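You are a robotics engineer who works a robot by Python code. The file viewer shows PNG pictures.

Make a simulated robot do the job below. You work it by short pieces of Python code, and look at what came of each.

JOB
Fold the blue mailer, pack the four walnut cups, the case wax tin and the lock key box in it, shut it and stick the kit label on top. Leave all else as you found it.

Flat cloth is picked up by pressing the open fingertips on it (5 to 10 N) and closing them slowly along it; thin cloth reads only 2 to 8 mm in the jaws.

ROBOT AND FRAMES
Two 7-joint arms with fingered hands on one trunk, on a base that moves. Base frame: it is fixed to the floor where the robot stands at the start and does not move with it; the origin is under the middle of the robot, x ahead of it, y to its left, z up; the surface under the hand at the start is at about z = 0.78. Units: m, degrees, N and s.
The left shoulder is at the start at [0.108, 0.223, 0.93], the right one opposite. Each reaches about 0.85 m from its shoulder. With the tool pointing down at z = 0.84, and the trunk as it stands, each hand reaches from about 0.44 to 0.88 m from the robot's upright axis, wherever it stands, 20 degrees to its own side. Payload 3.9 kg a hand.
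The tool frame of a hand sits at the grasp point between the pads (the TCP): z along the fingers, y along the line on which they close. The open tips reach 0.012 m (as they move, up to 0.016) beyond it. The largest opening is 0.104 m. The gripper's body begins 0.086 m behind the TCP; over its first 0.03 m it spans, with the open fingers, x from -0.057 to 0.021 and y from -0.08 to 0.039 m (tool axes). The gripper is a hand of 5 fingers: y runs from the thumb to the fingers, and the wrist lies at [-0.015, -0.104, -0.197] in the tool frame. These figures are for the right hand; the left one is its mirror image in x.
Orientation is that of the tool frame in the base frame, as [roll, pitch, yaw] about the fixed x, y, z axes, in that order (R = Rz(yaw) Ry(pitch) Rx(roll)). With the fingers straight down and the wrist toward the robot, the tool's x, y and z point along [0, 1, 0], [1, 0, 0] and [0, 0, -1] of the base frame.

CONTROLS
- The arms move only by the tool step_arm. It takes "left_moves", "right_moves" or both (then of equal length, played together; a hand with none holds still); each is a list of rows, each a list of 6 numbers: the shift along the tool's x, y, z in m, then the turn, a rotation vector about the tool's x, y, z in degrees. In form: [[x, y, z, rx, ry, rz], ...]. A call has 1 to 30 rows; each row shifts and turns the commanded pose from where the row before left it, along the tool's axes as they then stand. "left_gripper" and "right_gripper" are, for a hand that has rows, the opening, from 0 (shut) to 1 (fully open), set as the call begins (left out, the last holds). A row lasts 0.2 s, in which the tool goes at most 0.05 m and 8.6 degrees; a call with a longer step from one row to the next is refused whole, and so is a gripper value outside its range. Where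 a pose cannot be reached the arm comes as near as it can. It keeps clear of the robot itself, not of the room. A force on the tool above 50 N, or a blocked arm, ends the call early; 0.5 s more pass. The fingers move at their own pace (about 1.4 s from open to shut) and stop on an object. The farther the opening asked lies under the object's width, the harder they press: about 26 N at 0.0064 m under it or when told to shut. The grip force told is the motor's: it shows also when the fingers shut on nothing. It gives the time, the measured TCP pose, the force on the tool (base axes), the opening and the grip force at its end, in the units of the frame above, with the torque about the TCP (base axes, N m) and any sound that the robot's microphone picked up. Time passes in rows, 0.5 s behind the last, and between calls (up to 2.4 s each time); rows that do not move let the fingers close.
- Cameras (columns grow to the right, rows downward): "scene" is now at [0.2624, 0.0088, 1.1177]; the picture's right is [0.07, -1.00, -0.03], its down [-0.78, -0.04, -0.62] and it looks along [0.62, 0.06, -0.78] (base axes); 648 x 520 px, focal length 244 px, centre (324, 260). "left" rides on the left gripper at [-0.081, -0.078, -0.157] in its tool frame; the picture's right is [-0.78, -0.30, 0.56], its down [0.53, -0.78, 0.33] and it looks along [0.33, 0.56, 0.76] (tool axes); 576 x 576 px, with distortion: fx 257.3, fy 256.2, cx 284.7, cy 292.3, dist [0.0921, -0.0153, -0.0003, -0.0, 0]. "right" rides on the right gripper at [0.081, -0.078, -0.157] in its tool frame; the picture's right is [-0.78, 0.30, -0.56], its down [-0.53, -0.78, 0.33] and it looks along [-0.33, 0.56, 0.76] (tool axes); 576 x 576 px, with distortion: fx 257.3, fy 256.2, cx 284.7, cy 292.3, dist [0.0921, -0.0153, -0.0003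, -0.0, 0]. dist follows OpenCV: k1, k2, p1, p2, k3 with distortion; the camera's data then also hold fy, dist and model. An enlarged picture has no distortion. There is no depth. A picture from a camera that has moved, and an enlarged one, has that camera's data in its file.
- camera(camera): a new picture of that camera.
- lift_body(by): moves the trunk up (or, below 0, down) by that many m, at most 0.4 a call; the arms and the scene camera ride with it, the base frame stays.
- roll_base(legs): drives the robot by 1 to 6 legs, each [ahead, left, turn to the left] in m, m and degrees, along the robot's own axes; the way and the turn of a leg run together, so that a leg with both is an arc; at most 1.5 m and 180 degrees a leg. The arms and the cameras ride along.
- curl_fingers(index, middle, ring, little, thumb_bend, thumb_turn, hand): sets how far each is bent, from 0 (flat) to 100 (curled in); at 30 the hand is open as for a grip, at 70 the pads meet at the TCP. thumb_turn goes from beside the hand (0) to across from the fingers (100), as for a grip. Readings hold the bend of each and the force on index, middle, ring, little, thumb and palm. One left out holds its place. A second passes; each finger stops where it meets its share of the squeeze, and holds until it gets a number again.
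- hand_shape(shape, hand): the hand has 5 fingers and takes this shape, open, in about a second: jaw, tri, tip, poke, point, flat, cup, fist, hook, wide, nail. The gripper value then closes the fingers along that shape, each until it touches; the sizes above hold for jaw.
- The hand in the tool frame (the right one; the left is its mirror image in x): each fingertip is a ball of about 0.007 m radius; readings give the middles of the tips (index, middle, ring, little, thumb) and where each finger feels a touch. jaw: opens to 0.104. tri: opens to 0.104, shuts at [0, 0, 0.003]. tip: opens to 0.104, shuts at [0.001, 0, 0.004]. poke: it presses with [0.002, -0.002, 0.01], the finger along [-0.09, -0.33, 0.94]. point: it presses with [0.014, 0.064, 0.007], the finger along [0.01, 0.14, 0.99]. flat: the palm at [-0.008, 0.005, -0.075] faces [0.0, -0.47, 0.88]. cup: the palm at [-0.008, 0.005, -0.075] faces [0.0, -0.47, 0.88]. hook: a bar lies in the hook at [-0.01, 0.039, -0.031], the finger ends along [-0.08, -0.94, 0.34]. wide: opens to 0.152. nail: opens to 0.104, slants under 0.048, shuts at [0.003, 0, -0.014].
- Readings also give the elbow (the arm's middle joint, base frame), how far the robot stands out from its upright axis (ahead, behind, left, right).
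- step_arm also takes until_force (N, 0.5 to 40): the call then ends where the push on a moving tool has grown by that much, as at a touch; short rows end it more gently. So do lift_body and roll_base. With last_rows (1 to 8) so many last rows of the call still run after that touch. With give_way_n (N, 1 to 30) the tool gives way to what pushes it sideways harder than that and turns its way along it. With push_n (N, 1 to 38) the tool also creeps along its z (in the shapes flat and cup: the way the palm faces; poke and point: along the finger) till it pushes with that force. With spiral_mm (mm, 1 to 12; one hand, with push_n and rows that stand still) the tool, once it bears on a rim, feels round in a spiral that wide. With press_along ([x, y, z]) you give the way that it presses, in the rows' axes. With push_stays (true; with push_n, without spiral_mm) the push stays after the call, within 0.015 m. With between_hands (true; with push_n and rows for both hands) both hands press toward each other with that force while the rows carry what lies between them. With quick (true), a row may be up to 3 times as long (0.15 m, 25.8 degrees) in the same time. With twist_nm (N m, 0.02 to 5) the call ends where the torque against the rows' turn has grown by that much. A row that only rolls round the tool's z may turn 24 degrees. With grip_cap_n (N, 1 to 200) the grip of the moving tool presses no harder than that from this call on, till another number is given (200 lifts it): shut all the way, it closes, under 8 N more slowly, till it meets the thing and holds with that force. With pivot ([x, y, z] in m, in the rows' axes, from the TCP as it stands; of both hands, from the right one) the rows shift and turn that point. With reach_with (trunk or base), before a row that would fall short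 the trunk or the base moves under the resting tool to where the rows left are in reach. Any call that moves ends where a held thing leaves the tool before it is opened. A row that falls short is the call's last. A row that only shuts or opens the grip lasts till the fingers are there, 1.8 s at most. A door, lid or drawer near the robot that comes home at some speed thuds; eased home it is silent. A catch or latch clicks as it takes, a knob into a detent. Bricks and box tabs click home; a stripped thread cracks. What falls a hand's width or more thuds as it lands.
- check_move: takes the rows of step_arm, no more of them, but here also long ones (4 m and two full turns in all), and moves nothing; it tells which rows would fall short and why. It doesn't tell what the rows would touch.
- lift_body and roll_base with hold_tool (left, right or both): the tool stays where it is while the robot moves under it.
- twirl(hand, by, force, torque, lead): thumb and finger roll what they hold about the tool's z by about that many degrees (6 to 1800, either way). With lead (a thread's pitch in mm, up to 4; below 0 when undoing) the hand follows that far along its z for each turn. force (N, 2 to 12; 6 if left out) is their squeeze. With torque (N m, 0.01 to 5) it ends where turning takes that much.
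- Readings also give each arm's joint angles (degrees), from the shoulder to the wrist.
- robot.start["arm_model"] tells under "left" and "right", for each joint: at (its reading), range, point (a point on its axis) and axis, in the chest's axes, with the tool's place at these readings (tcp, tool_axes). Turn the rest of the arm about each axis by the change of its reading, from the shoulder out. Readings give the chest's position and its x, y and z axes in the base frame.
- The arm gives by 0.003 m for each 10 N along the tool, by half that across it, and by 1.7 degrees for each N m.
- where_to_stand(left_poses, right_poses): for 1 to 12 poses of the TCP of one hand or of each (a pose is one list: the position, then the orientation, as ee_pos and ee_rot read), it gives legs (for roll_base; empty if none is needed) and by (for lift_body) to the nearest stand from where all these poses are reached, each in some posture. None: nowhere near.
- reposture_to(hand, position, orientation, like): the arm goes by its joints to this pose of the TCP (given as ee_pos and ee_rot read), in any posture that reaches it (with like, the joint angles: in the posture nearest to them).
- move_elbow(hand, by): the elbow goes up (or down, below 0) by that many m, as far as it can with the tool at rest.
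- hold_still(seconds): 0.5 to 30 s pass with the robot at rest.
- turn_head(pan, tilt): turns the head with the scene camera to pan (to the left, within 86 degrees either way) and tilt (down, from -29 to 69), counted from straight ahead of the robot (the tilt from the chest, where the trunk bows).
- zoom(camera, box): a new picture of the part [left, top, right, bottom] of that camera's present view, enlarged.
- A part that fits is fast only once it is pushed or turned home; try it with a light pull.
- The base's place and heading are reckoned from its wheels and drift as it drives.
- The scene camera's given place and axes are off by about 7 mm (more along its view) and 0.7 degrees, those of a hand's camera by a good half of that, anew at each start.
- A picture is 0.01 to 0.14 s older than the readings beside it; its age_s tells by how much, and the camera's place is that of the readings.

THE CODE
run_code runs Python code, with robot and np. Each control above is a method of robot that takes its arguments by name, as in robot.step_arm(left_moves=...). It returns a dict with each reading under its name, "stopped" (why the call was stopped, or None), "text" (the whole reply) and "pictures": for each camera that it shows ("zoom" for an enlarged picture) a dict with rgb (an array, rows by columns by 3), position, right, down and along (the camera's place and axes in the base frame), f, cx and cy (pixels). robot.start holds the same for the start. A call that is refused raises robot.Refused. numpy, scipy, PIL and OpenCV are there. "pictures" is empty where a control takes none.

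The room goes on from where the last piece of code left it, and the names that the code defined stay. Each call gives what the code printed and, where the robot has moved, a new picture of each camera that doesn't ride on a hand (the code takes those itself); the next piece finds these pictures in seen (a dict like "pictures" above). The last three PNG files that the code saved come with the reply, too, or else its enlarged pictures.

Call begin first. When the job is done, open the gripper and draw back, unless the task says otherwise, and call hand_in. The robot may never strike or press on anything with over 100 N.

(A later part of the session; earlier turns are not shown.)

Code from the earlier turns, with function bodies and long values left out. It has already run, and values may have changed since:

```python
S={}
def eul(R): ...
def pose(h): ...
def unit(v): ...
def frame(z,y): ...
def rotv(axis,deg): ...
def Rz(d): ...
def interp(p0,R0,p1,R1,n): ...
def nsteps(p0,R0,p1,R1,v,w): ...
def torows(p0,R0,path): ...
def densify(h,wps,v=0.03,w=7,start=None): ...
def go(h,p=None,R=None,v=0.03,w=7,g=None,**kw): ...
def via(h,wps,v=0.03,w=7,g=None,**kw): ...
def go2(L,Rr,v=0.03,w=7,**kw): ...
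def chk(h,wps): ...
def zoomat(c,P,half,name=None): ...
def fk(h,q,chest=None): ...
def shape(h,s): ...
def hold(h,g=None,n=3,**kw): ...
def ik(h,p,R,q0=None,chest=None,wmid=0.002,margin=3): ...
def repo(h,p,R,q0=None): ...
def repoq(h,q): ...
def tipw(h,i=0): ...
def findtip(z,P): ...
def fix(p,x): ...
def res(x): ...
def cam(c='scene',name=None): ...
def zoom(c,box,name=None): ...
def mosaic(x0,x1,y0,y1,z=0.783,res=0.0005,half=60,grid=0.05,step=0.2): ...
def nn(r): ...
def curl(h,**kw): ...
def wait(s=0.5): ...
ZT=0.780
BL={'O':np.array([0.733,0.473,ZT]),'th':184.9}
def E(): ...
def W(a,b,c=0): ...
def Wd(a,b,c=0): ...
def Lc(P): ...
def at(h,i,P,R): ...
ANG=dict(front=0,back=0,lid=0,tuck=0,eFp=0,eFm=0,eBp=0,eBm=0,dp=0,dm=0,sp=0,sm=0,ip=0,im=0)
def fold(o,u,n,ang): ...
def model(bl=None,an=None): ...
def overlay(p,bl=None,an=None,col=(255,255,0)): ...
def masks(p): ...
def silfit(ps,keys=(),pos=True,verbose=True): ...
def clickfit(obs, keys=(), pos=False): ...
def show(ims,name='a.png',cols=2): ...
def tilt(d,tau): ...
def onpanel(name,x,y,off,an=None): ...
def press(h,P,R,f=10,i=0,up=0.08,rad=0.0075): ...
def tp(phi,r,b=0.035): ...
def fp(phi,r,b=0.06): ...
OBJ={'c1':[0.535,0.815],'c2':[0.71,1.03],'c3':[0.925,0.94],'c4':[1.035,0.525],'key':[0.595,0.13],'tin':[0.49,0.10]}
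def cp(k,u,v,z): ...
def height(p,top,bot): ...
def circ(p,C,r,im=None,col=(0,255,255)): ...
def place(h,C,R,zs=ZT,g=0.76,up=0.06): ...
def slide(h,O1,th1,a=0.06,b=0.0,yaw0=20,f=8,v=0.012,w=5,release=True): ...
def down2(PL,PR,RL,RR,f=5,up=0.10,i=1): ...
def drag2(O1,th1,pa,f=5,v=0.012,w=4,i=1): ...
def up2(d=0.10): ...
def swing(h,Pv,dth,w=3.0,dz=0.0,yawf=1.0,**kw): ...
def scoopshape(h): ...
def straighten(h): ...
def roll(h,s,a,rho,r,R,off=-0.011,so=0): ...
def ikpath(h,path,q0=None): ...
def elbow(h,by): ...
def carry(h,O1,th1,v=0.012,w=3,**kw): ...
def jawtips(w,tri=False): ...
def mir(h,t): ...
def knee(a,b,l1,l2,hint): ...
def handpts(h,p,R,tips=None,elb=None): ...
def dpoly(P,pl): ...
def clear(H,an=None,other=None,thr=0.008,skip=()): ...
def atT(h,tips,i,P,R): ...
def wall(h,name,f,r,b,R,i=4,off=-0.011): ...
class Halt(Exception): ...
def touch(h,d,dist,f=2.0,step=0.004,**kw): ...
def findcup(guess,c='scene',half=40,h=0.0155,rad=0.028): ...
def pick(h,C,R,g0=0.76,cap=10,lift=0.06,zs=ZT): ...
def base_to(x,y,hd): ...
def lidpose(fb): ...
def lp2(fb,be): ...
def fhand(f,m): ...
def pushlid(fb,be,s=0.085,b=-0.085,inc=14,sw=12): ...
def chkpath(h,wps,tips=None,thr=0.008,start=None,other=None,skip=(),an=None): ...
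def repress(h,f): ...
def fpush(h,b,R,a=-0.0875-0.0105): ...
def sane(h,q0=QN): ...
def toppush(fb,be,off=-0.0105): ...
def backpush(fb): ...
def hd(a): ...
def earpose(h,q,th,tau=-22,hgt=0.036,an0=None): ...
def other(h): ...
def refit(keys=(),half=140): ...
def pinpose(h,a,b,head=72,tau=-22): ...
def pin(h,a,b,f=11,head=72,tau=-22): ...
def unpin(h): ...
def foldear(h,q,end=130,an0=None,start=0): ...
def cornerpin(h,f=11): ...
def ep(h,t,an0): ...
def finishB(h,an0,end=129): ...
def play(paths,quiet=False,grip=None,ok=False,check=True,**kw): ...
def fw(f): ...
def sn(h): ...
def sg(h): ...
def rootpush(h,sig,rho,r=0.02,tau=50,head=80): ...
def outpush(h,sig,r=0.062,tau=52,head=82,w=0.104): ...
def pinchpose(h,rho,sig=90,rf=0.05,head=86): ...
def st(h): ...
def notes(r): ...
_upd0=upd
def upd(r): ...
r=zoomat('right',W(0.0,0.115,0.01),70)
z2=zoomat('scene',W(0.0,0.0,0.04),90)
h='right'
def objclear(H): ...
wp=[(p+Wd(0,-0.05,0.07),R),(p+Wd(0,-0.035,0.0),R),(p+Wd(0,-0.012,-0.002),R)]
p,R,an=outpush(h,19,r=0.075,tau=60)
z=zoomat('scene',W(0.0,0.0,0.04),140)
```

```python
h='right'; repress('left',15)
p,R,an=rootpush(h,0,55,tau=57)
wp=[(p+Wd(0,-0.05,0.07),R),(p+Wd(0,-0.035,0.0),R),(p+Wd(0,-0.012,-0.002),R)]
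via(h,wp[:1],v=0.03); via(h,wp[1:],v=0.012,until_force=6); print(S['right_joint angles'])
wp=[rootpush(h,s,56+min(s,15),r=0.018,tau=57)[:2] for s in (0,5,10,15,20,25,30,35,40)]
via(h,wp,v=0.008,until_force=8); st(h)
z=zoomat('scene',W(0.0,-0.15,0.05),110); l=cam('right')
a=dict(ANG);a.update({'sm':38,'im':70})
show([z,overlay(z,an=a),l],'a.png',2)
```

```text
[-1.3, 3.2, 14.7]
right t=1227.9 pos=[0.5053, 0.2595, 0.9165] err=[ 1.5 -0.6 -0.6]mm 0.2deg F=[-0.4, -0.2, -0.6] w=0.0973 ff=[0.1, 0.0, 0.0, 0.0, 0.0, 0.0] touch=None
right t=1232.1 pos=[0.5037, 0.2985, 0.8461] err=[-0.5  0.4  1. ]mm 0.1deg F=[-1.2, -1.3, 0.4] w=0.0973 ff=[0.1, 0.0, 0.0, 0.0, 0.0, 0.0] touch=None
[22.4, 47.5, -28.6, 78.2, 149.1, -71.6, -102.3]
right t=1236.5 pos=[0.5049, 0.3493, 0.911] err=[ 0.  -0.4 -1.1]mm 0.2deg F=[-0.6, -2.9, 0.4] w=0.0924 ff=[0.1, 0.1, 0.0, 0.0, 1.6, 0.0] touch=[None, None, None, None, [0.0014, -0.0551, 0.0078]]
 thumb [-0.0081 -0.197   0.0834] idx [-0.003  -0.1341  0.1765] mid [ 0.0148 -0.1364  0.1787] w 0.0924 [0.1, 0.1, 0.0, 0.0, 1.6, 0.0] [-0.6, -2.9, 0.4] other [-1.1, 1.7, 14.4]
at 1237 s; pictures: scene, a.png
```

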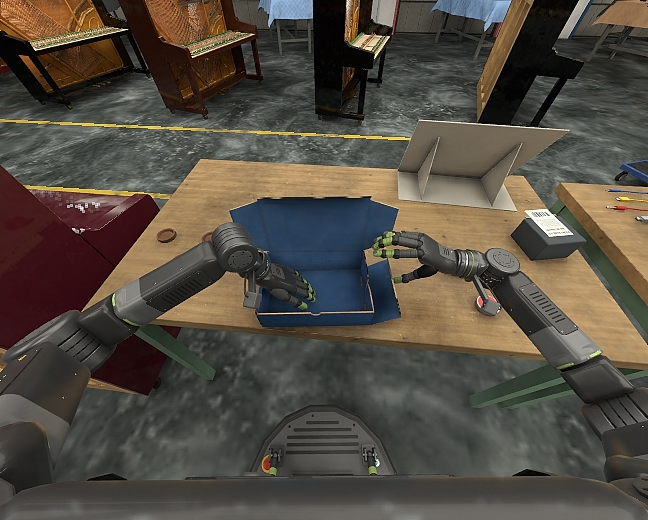

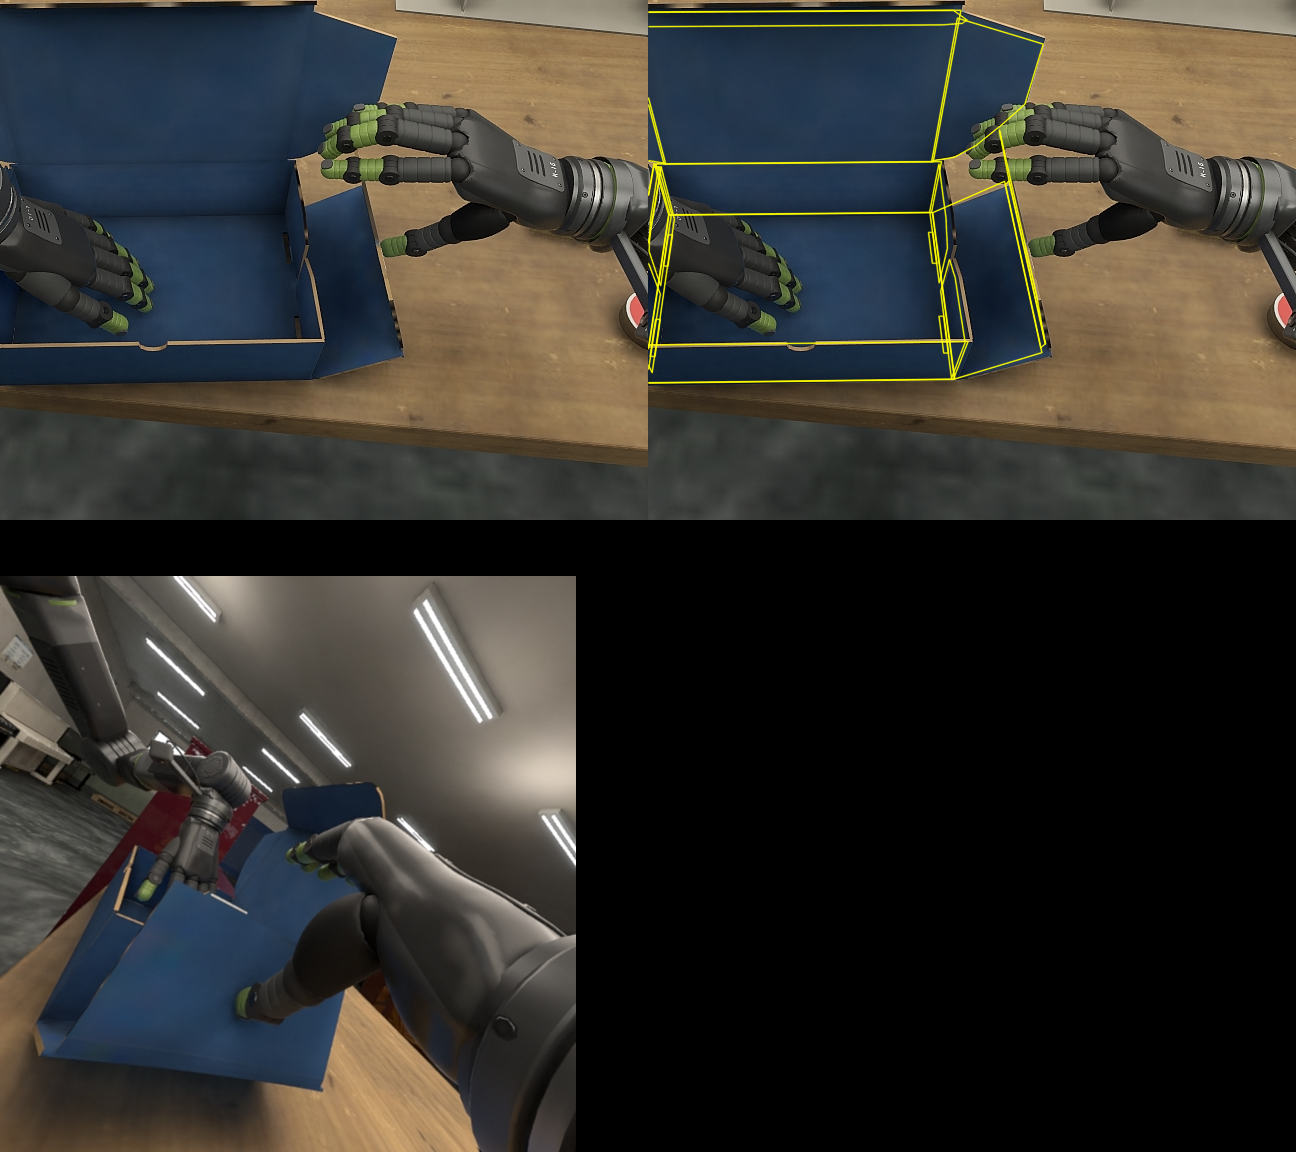

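```python
h='right'
wp=[rootpush(h,s,70,r=0.018,tau=57)[:2] for s in (45,50)]
via(h,wp,v=0.006,until_force=8); st(h)
z0=zoomat('scene',W(0.0,-0.15,0.05),110)
p,R=pose(h); via(h,[(p+Wd(0,-0.03,-0.01),R),(p+Wd(0,-0.13,0.02),R)],v=0.015,quiet=True)
ANG['sm']=17;ANG['im']=60
z=zoomat('scene',W(0.0,-0.15,0.05),110); silfit([z],['sm','im'],pos=False)
show([z0,overlay(z)],'a.png',2)
```

```text
right t=1239.8 pos=[0.5047, 0.3649, 0.9225] err=[-0.3  1.   0.1]mm 0.2deg F=[-0.5, -2.8, -0.6] w=0.0932 ff=[0.1, 0.1, 0.0, 0.0, 1.7, 0.1] touch=[None, None, None, None, [0.0041, -0.0601, 0.0095]]
 thumb [-0.0093 -0.1801  0.0944] idx [-0.0033 -0.1185  0.188 ] mid [ 0.0144 -0.1208  0.1902] w 0.0932 [0.1, 0.1, 0.0, 0.0, 1.7, 0.1] [-0.5, -2.8, -0.6] other [-0.8, 2.1, 14.8]
O [0.5097 0.5172 0.78  ] th 359.3 {'sm': np.float64(17.8), 'im': np.float64(57.4)}
at 1243 s; pictures: scene, a.png
```

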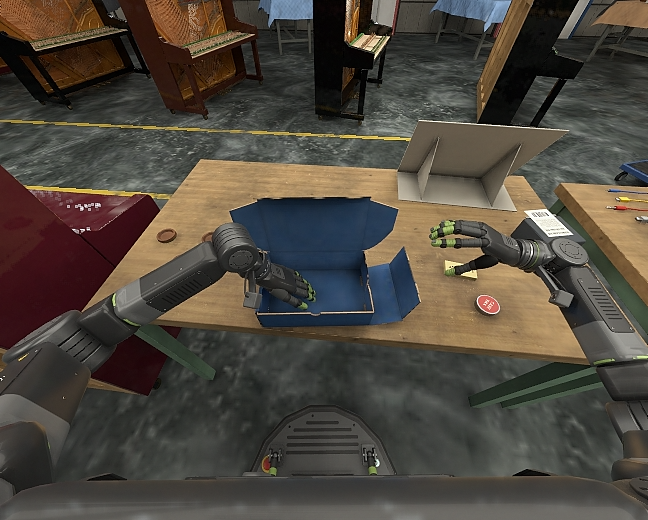

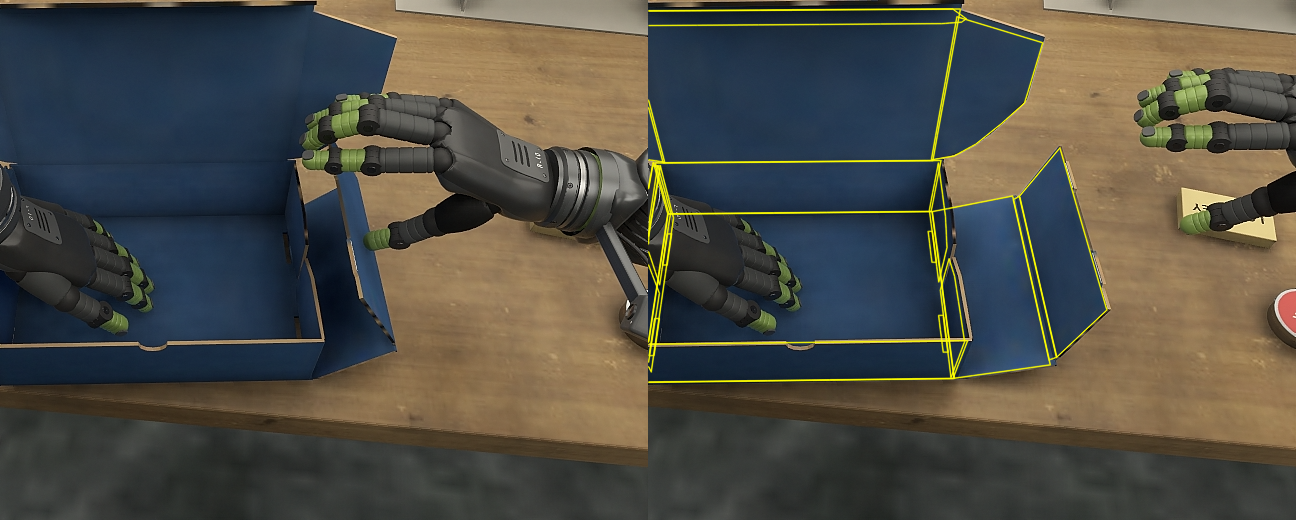

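```python
h='right'
upd(robot.curl_fingers(index=17,middle=17,ring=17,little=17,hand='right')); print(np.round(S['right_fingertips'],3).tolist())
p,R,an=outpush(h,18,r=0.075,tau=60)
wp=[(p+Wd(0,-0.06,0.06),R),(p+Wd(0,-0.04,0.006),R),(p+Wd(0,-0.022,-0.002),R)]
print(chkpath(h,wp,thr=0.008))
via(h,wp[:1],v=0.03,quiet=True); via(h,wp[1:],v=0.012,until_force=6)
wp=[(p+Wd(0,0,-0.002),R)]+[outpush(h,s,r=r,tau=60)[:2] for s,r in ((25,0.07),(35,0.064),(45,0.06),(55,0.058),(65,0.058),(75,0.058))]
via(h,wp,v=0.008,until_force=8); st(h)
z=zoomat('scene',W(0.0,-0.12,0.05),90); l=cam('left'); r=cam('right')
a=dict(ANG);a.update({'sm':72})
show([z,overlay(z,an=a),l,r],'a.png',2)
```

```text
[[0.008, 0.066, 0.0], [-0.011, 0.081, -0.001], [-0.03, 0.078, -0.008], [-0.048, 0.067, -0.025], [0.002, -0.06, 0.002]]
{'thd/table': 4}
right t=1251.6 pos=[0.5045, 0.3154, 0.8441] err=[ 1.5 -1.1 -1.5]mm 0.4deg F=[-0.4, 0.3, 0.0] w=0.1215 ff=[0.1, 0.0, 0.1, 0.0, 0.0, 0.1] touch=None
right t=1255.6 pos=[0.5045, 0.3864, 0.8883] err=[ 0.6 -0.8 -0.1]mm 0.4deg F=[0.1, -1.6, -1.0] w=0.1247 ff=[0.0, 0.0, 0.1, 0.0, 2.4, 0.0] touch=[None, None, None, None, [0.0007, -0.058, 0.0042]]
 thumb [-0.0081 -0.1625  0.053 ] idx [-0.0077 -0.0973  0.1779] mid [ 0.012  -0.0929  0.1787] w 0.1247 [0.0, 0.0, 0.1, 0.0, 2.4, 0.0] [0.1, -1.6, -1.0] other [-1.4, 1.7, 14.4]
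at 1256 s; pictures: scene, a.png
```

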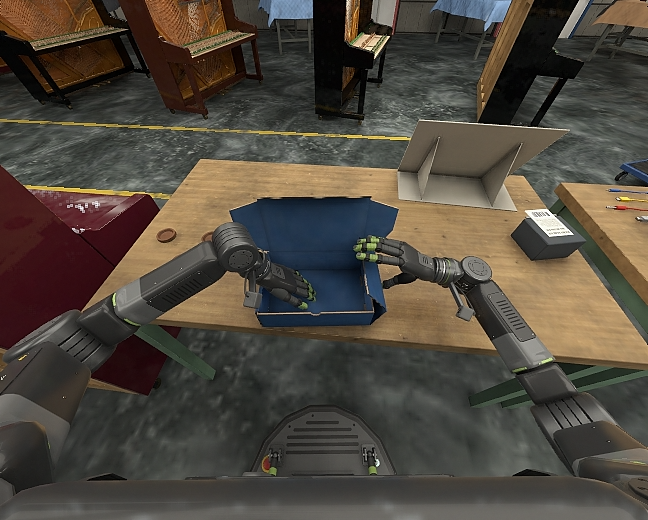

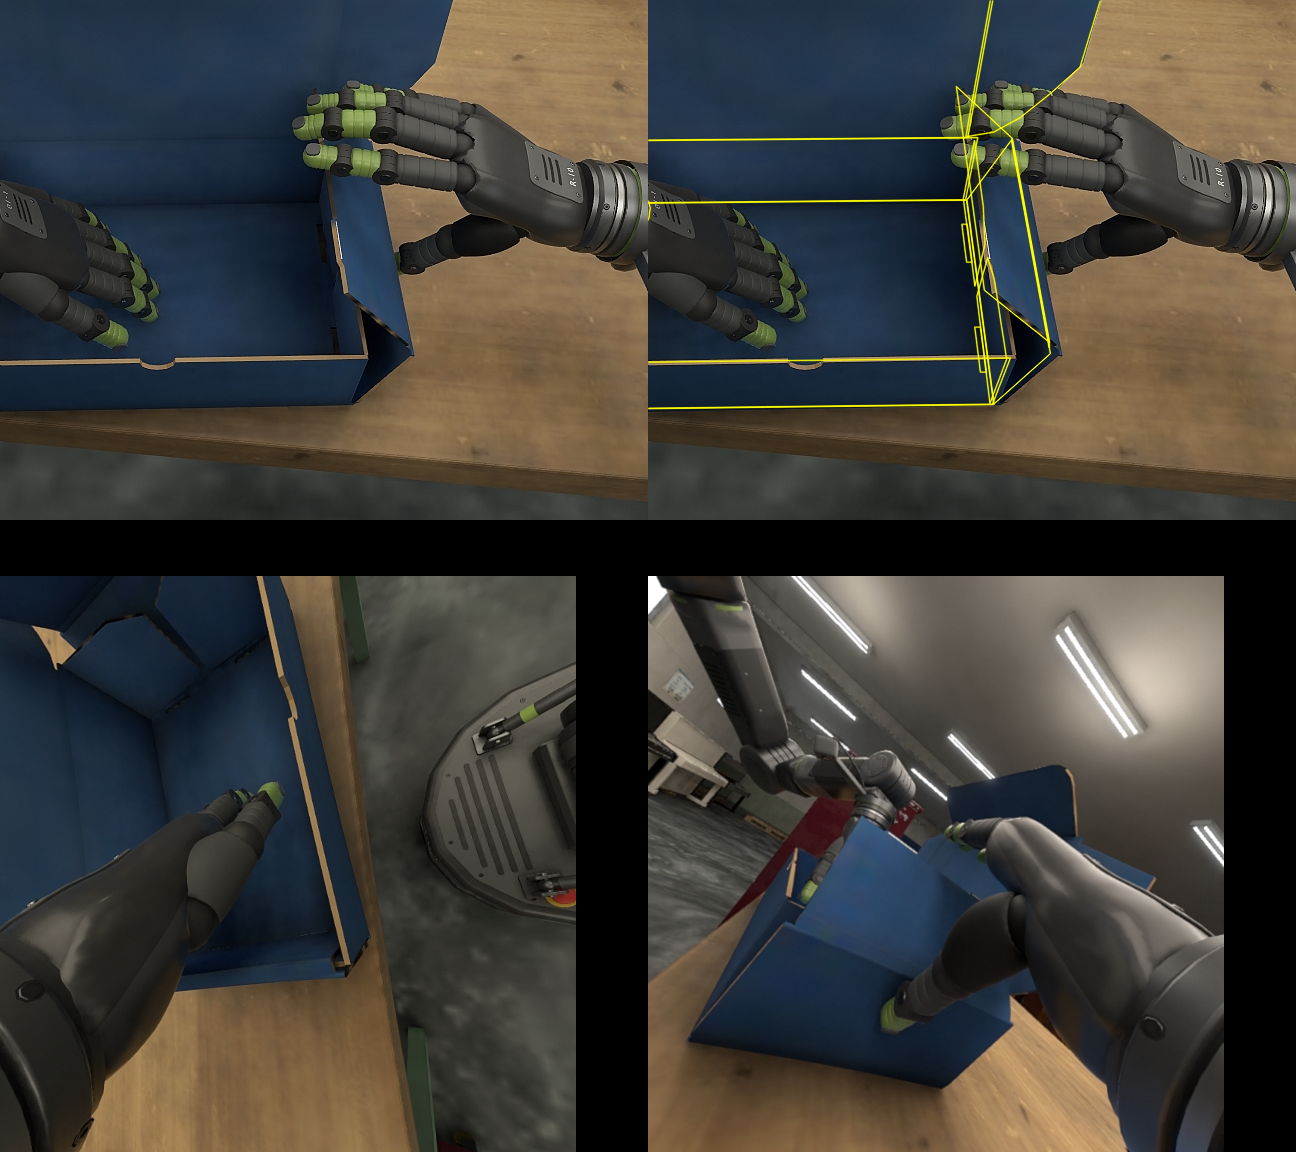

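```python
h='right'
BL['O']=BL['O']+Wd(-0.001,-0.001,0)
wp=[outpush(h,s,r=r,tau=t)[:2] for s,r,t in ((83,0.058,58),(90,0.058,57))]
via(h,wp,v=0.006,until_force=8,quiet=True); st(h)
for k in range(4):
    if S[h+'_finger forces'][4]>3.6: break
    p,R=pose(h); go(h,p+Wd(0,0.002,0.0005),R,v=0.003,quiet=True); st(h)
T0=tipw(h,4).copy()+Wd(0,0.0005,0)
for w,tau in ((0.1,56),(0.09,54),(0.078,51),(0.068,48)):
    R=tilt(hd(84),tau); go(h,atT(h,jawtips(w),4,T0,R),R,v=0.005,g=w/0.104,quiet=True); st(h)
z=zoomat('scene',W(0.0,-0.12,0.06),80); l=cam('left'); r=cam('right')
a=dict(ANG);a.update({'sm':90})
show([z,overlay(z,an=a),l,r],'a.png',2)
```

```text
thumb [-0.0085 -0.1473  0.0588] idx [-0.0067 -0.0767  0.1796] mid [ 0.013  -0.0724  0.18  ] w 0.1253 [0.1, 0.0, 0.0, 0.0, 2.0, 0.0] [-0.5, -1.1, -0.9] other [-1.2, 0.2, 14.8]
 thumb [-0.0096 -0.1459  0.0603] idx [-0.0079 -0.0749  0.1809] mid [ 0.0118 -0.0706  0.1812] w 0.1253 [0.1, 0.0, 0.1, 0.1, 2.0, 0.0] [0.4, -2.8, -0.6] other [-0.5, 0.6, 14.0]
 thumb [-0.0086 -0.1436  0.0609] idx [-0.0089 -0.0722  0.1812] mid [ 0.0108 -0.0678  0.1815] w 0.1251 [0.1, 0.0, 0.1, 0.0, 2.0, 0.1] [1.2, -2.4, -1.4] other [-1.2, 1.3, 15.9]
 thumb [-0.0089 -0.1419  0.0596] idx [-0.008  -0.0709  0.1805] mid [ 0.0117 -0.0666  0.1808] w 0.1255 [0.0, 0.0, 0.0, 0.0, 2.3, 0.0] [1.3, -1.6, -0.9] other [-0.2, 0.1, 14.9]
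 thumb [-0.0086 -0.1412  0.0606] idx [-0.0071 -0.0692  0.1817] mid [ 0.0126 -0.065   0.182 ] w 0.1266 [0.1, 0.1, 0.0, 0.2, 3.7, 0.0] [-0.3, -4.8, -0.1] other [-1.0, 0.7, 14.8]
 thumb [-0.0097 -0.142   0.0582] idx [-0.0089 -0.0757  0.1525] mid [ 0.0078 -0.0766  0.154 ] w 0.0977 [0.1, 0.0, 0.1, 0.1, 3.0, 0.1] [0.6, -2.7, 1.6] other [0.2, 0.5, 15.2]
 thumb [-0.0083 -0.1416  0.058 ] idx [-0.0079 -0.0777  0.1433] mid [ 0.0093 -0.0791  0.1438] w 0.0886 [0.0, 0.0, 0.0, 0.0, 2.8, 0.0] [-0.2, -3.1, -0.3] other [0.1, 0.8, 14.5]
 thumb [-0.0079 -0.1415  0.058 ] idx [-0.009  -0.0824  0.131 ] mid [ 0.0078 -0.0831  0.1313] w 0.0795 [0.1, 0.0, 0.0, 0.0, 2.7, 0.1] [-0.3, -2.5, -1.4] other [-0.3, 0.9, 14.7]
 thumb [-0.008  -0.142   0.0594] idx [-0.0076 -0.0838  0.121 ] mid [ 0.0094 -0.085   0.1223] w 0.0708 [0.3, 0.3, 0.0, 0.1, 3.7, 0.0] [-0.8, -3.2, 0.2] other [-0.8, 1.4, 14.2]
at 1263 s; pictures: scene, a.png
```

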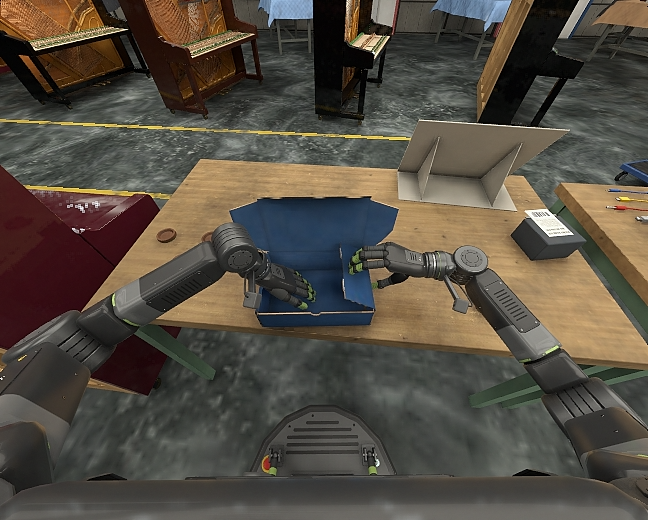

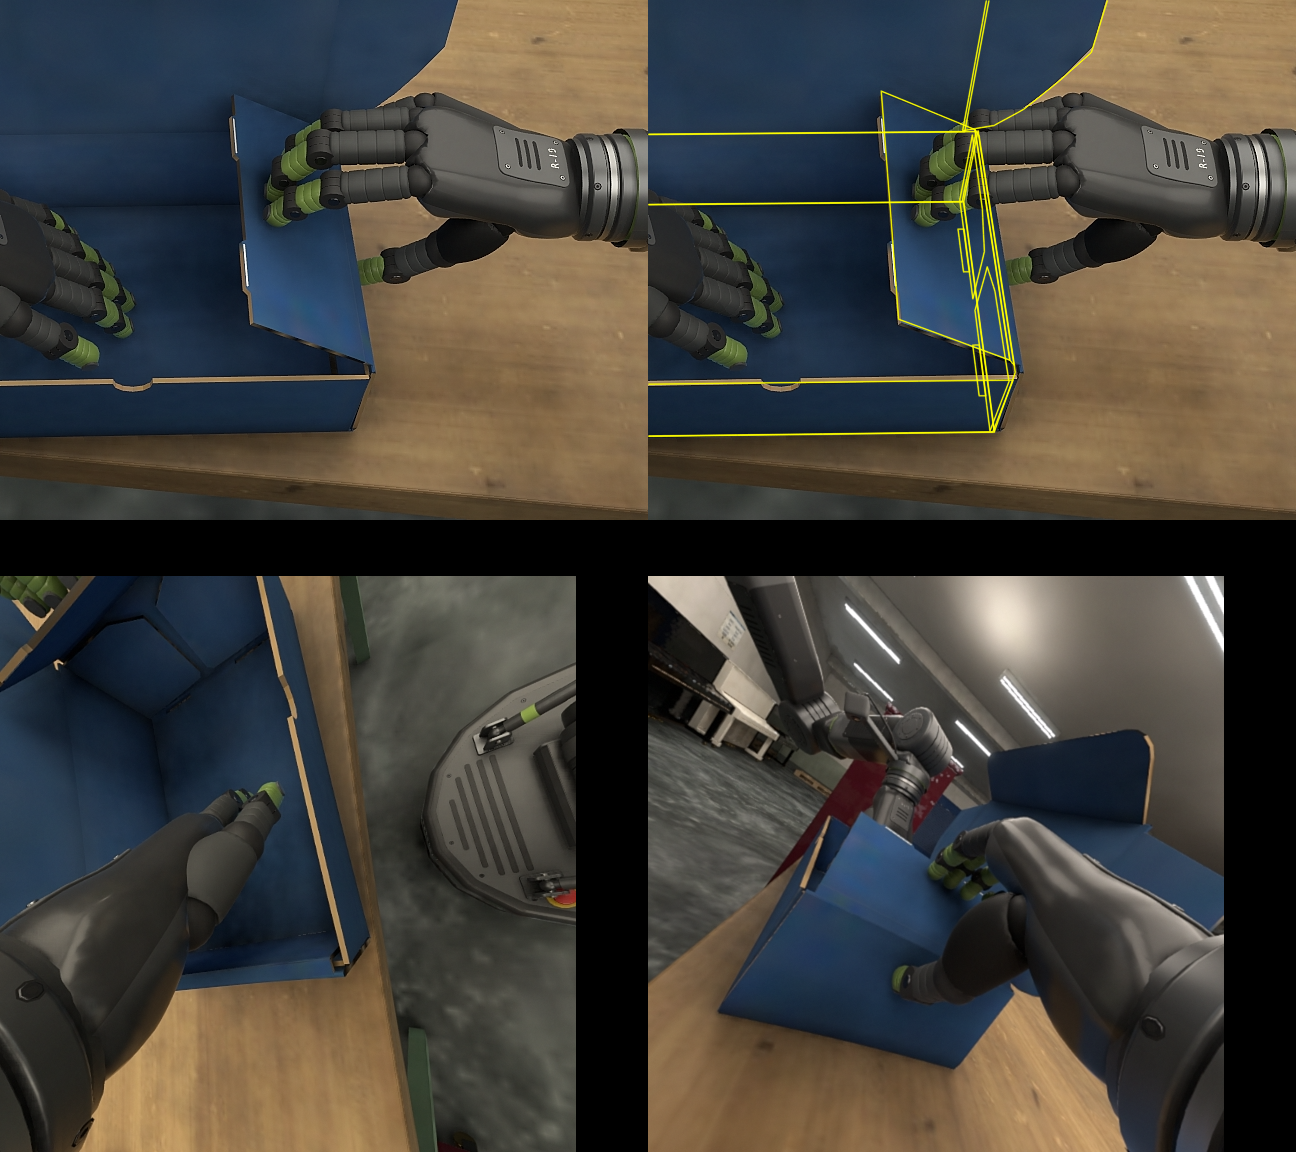

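```python
h='right'
for rho,ww in ((75,0.063),(90,0.059),(105,None),(120,0.053),(133,0),(145,0),(156,0),(166,0)):
    p,R,an,w,tau=pinchpose(h,rho)
    if ww==0: ww=w
    go(h,p+Wd(0,0.0005,0),R,v=0.006,w=5,g=None if ww is None else ww/0.104,quiet=True,until_force=10); print(rho,end=''); st(h)
    if rho==120: z0=zoomat('scene',W(0.0,-0.12,0.06),80)
z=zoomat('scene',W(0.0,-0.12,0.06),80); l=cam('left'); r=cam('right')
show([z0,z,l,r],'a.png',2)
```

```text
75 thumb [-0.0081 -0.1407  0.0629] idx [-0.0101 -0.0822  0.1076] mid [ 0.0069 -0.082   0.1084] w 0.0597 [0.1, 0.8, 0.0, 0.0, 4.2, 0.1] [-0.6, -4.8, 0.7] other [-0.3, 1.1, 14.3]
90 thumb [-0.0098 -0.1433  0.0628] idx [-0.0109 -0.0766  0.0953] mid [ 0.0063 -0.077   0.0959] w 0.0595 [0.0, 1.3, 0.0, 0.0, 1.1, 0.1] [-0.2, -1.2, 2.3] other [0.0, 0.7, 14.8]
105 thumb [-0.0076 -0.1421  0.0565] idx [-0.0085 -0.0735  0.0812] mid [ 0.0087 -0.0739  0.0817] w 0.0587 [0.1, 1.2, 0.0, 0.0, 0.7, 0.0] [-0.2, -0.7, 1.9] other [-0.5, 0.8, 15.2]
120 thumb [-0.0081 -0.1403  0.0565] idx [-0.0095 -0.0898  0.0678] mid [ 0.0075 -0.0885  0.0686] w 0.0423 [1.0, 1.3, 0.1, 0.1, 9.2, 0.1] [-0.6, -7.5, 3.1] other [-0.4, 1.3, 15.0]
133 thumb [-0.0087 -0.14    0.0491] idx [-0.011  -0.08    0.0575] mid [ 0.0062 -0.0782  0.0584] w 0.0489 [0.9, 1.4, 0.0, 0.1, 3.7, 0.0] [0.2, -3.6, 4.8] other [0.0, 2.1, 15.4]
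145 thumb [-0.006  -0.1368  0.0464] idx [-0.0091 -0.097   0.0484] mid [ 0.0078 -0.0946  0.05  ] w 0.0334 [2.4, 0.0, 0.0, 0.0, 9.3, 0.0] [-0.6, -7.3, 7.9] other [0.7, 2.0, 14.9]
156 thumb [-0.0066 -0.1375  0.042 ] idx [-0.0102 -0.0944  0.0418] mid [ 0.0072 -0.0926  0.0412] w 0.0341 [1.7, 0.1, 0.8, 0.0, 5.3, 0.0] [-0.2, -2.9, 4.4] other [-0.8, 3.0, 16.7]
166 thumb [-0.0071 -0.1377  0.0406] idx [-0.0107 -0.1052  0.0382] mid [ 0.0066 -0.1044  0.0394] w 0.0244 [8.2, 1.8, 1.6, 0.0, 14.3, 0.0] [0.2, -3.1, 7.1] other [-2.0, 4.0, 14.8]
at 1271 s; pictures: scene, a.png
```

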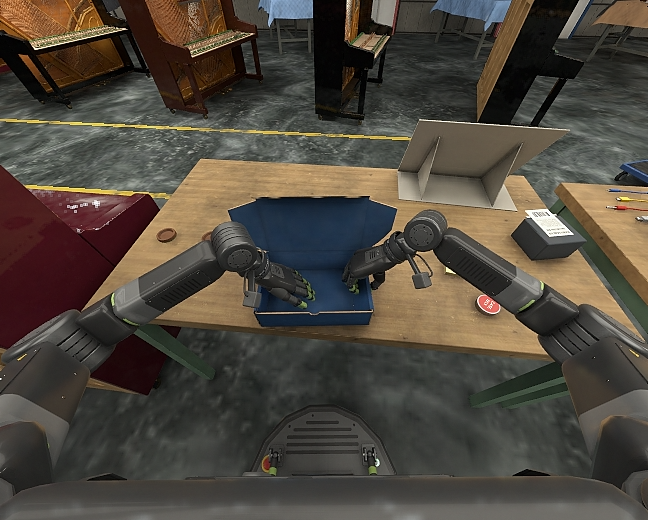

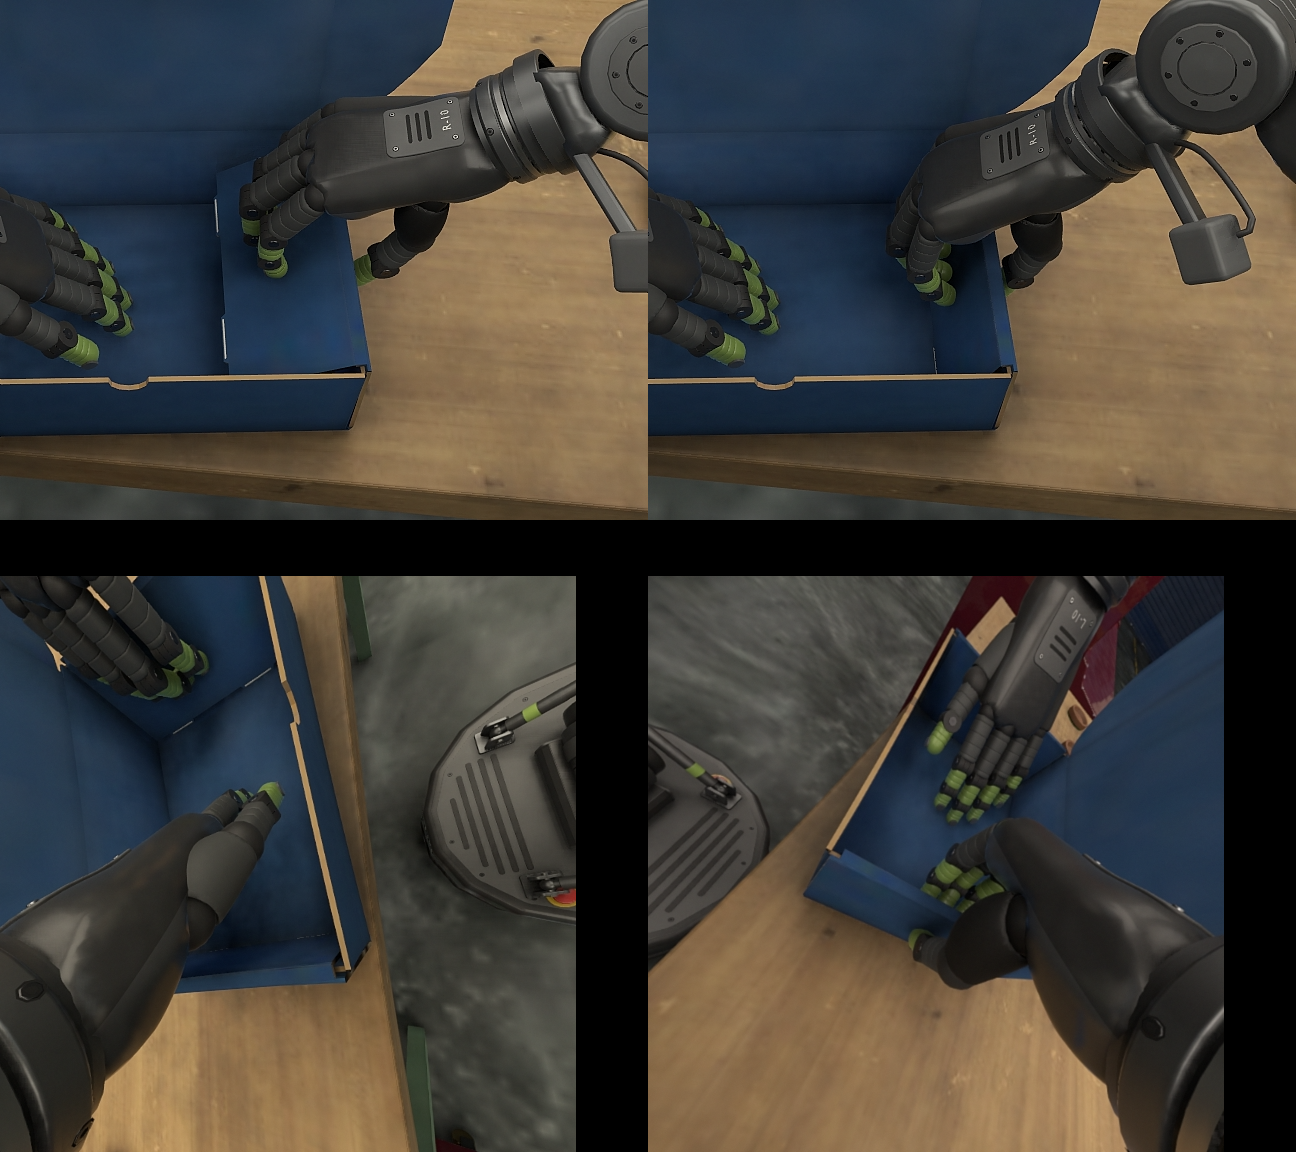

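```python
h='right'
hold(h,0.025/0.104,4,grip_cap_n=5); st(h)
p,R=pose(h); go(h,p+Wd(0,0.001,-0.017),R,v=0.003,until_force=14,quiet=True); st(h)
hold(h,0.0,8,grip_cap_n=200); st(h)
for k in range(6):
    if S[h+'_grip_width']<0.015: break
    p,R=pose(h); F=np.array(S[h+'_wrist_force'])
    go(h,p+Wd(0,np.clip(F[1]*0.0003,-0.001,0.001),0.002),R,v=0.002,quiet=True); hold(h,None,3); st(h)
z=zoomat('scene',W(-0.03,-0.115,0.01),32); r=zoomat('left',W(0.0,-0.115,0.01),70); 
show([z,r],'a.png',2)
```

```text
thumb [-0.0068 -0.1389  0.0377] idx [-0.0111 -0.1024  0.0353] mid [ 0.0055 -0.1002  0.0338] w 0.0258 [1.2, 0.1, 1.5, 0.0, 3.3, 0.1] [0.6, -0.5, 1.6] other [0.0, 4.7, 15.4]
 thumb [-0.0095 -0.139   0.0246] idx [-0.0136 -0.0987  0.0219] mid [ 0.0033 -0.097   0.0215] w 0.0253 [2.7, 1.5, 3.2, 0.6, 3.5, 0.1] [1.0, 2.5, 8.4] other [-0.6, 2.8, 15.0]
 thumb [-0.0085 -0.1367  0.0242] idx [-0.0147 -0.1041  0.0211] mid [ 0.0027 -0.1042  0.022 ] w 0.0199 [12.5, 4.8, 2.0, 1.9, 23.1, 0.0] [0.3, -2.1, 9.2] other [-0.8, 3.9, 15.1]
 thumb [-0.0098 -0.1388  0.0239] idx [-0.0138 -0.1075  0.0214] mid [ 0.0031 -0.1071  0.0219] w 0.0186 [11.7, 4.1, 1.4, 2.1, 22.6, 0.0] [1.0, -3.8, 4.7] other [-0.7, 3.9, 15.4]
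 thumb [-0.0102 -0.1376  0.0246] idx [-0.0141 -0.1079  0.0224] mid [ 0.0028 -0.1075  0.023 ] w 0.0181 [10.2, 3.5, 2.1, 1.7, 21.6, 0.0] [1.6, -3.8, 2.4] other [-0.5, 3.7, 14.5]
 thumb [-0.0083 -0.1378  0.0255] idx [-0.0126 -0.1105  0.023 ] mid [ 0.0048 -0.1089  0.0217] w 0.0173 [9.4, 2.4, 2.9, 1.4, 19.5, 0.0] [0.8, -3.9, -0.2] other [-2.3, 4.8, 15.7]
 thumb [-0.0081 -0.1379  0.0254] idx [-0.0134 -0.1132  0.0215] mid [ 0.0051 -0.1106  0.0214] w 0.0163 [8.6, 1.4, 2.7, 1.2, 18.9, 0.0] [1.5, -5.0, 0.8] other [-1.1, 5.4, 15.2]
 thumb [-0.0106 -0.1366  0.0254] idx [-0.0158 -0.1185  0.0231] mid [ 0.0002 -0.1163  0.0219] w 0.0087 [10.8, 2.2, 1.6, 2.1, 21.3, 0.0] [0.6, -4.7, 0.0] other [-0.8, 3.6, 14.5]
at 1284 s; pictures: scene, a.png
```

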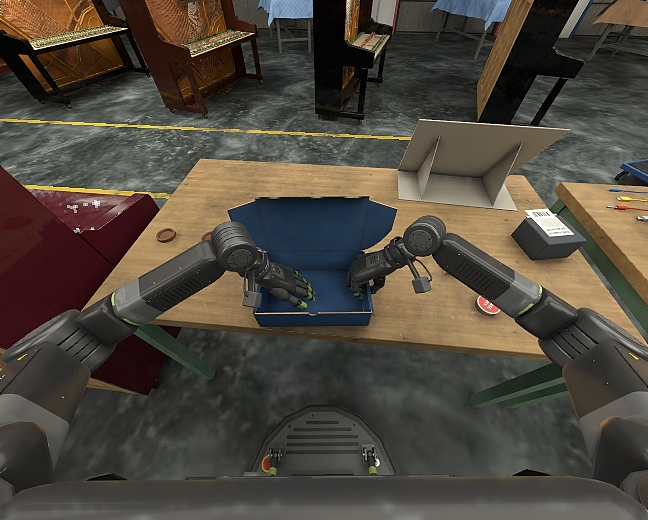

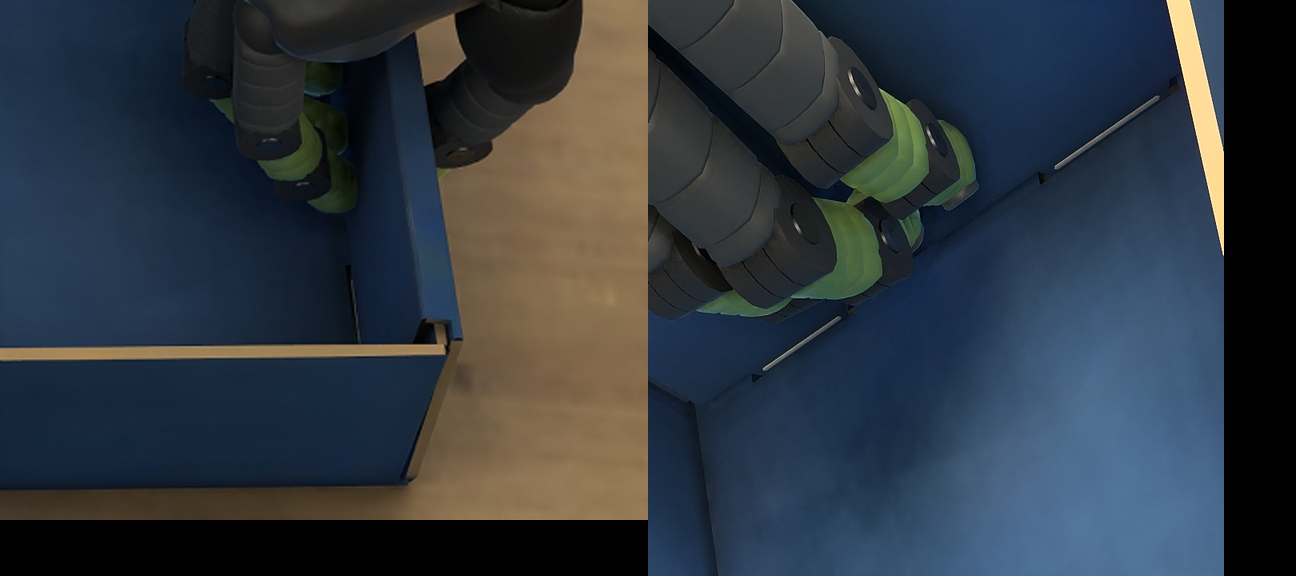

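```python
h='right'
for k in range(6):
    p,R=pose(h); F=np.array(S[h+'_wrist_force'])
    if F[2]>4.5: break
    go(h,p+Wd(0,np.clip(F[1]*0.0003,-0.001,0.001),-0.002),R,v=0.002,quiet=True); hold(h,None,2); st(h)
hold(h,0.026/0.104,6); st(h)
z=zoomat('scene',W(-0.03,-0.115,0.01),32); r=zoomat('left',W(0.0,-0.115,0.01),70); 
show([z,r],'a.png',2)
```

```text
thumb [-0.0106 -0.1365  0.0252] idx [-0.0158 -0.1184  0.0229] mid [ 0.0007 -0.1165  0.0228] w 0.0088 [10.2, 2.0, 2.6, 3.9, 22.2, 0.0] [-0.7, -3.8, 0.4] other [-0.6, 3.5, 14.6]
 thumb [-0.0106 -0.1366  0.0252] idx [-0.0158 -0.1185  0.0229] mid [ 0.0007 -0.1166  0.0229] w 0.0087 [10.4, 1.9, 2.8, 4.7, 22.0, 0.0] [0.5, -2.2, 1.3] other [-0.6, 3.8, 15.4]
 thumb [-0.0092 -0.1358  0.024 ] idx [-0.015  -0.1178  0.022 ] mid [ 0.0015 -0.1158  0.022 ] w 0.0087 [9.8, 1.9, 3.2, 4.6, 23.1, 0.1] [1.0, -3.3, 0.2] other [-0.8, 3.0, 13.1]
 thumb [-0.0091 -0.1361  0.0239] idx [-0.0149 -0.1181  0.0219] mid [ 0.0016 -0.1161  0.0219] w 0.0084 [10.2, 1.9, 4.0, 4.6, 22.0, 0.0] [0.3, -1.3, 3.3] other [0.0, 3.8, 15.0]
 thumb [-0.009  -0.1363  0.0236] idx [-0.0149 -0.1182  0.0219] mid [ 0.0016 -0.1162  0.0219] w 0.0082 [10.9, 1.7, 4.0, 4.9, 22.6, 0.0] [0.4, -0.9, 6.6] other [-0.6, 2.8, 15.1]
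SOUND: heard: click, click
 thumb [-0.011  -0.147   0.0225] idx [-0.0145 -0.1053  0.0201] mid [ 0.0034 -0.1073  0.0203] w 0.0259 [0.0, 0.0, 0.1, 0.0, 0.0, 0.0] [0.4, -0.8, 0.1] other [-1.1, 4.1, 14.4]
at 1293 s; pictures: scene, a.png
```

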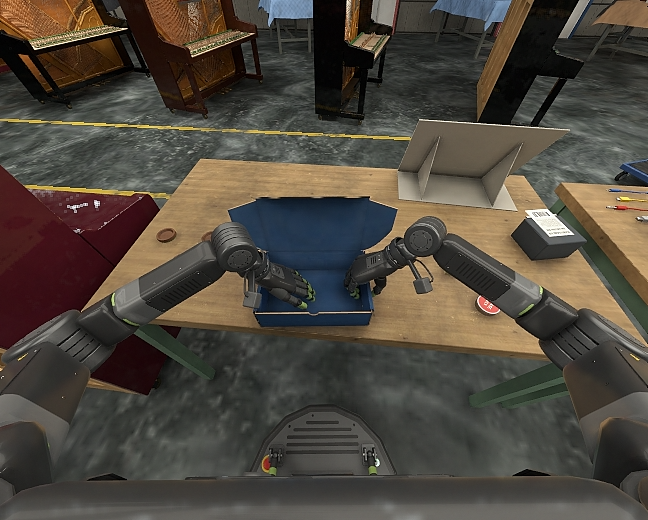

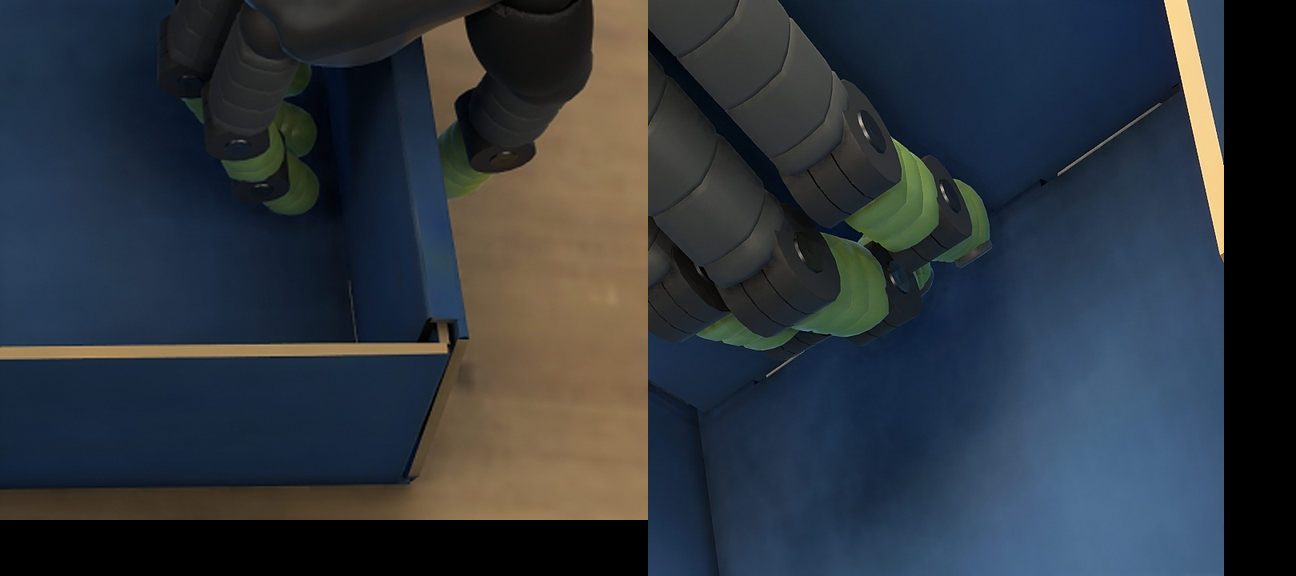

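```python
ANG['sm']=90;ANG['im']=180;ANG['front']=89
h='right'
hold(h,0.05/0.104,3)
p,R=pose(h); via(h,[(p+[0,0,0.085],R),(p+Wd(-0.03,-0.10,0.14),tilt(hd(60),0))],v=0.02,quiet=True)
unpin('left')
print(S['left_joint angles'],S['right_joint angles'])
z=refit(['back'])
z2=zoomat('scene',W(0.0,0.0,0.04),90)
show([overlay(z),z2,cam('left'),cam('right')],'a.png',2)
print(OBJ)
```

```text
[37.7, 87.0, -30.6, 124.5, 95.6, -71.2, -15.2] [50.5, 64.3, -39.5, 121.9, 87.8, -71.0, -11.6]
O [0.5047 0.5262 0.78  ] th 358.88 {'back': np.float64(88.5)}
{'c1': array([0.53  , 0.99  , 0.7955]), 'c2': [0.71, 1.03], 'c3': array([0.72  , 0.865 , 0.7955]), 'c4': array([0.625 , 0.93  , 0.7955]), 'key': array([0.58765615, 0.11972907, 0.795     ]), 'tin': array([0.47460997, 0.08857804, 0.797     ])}
at 1301 s; pictures: scene, a.png
```

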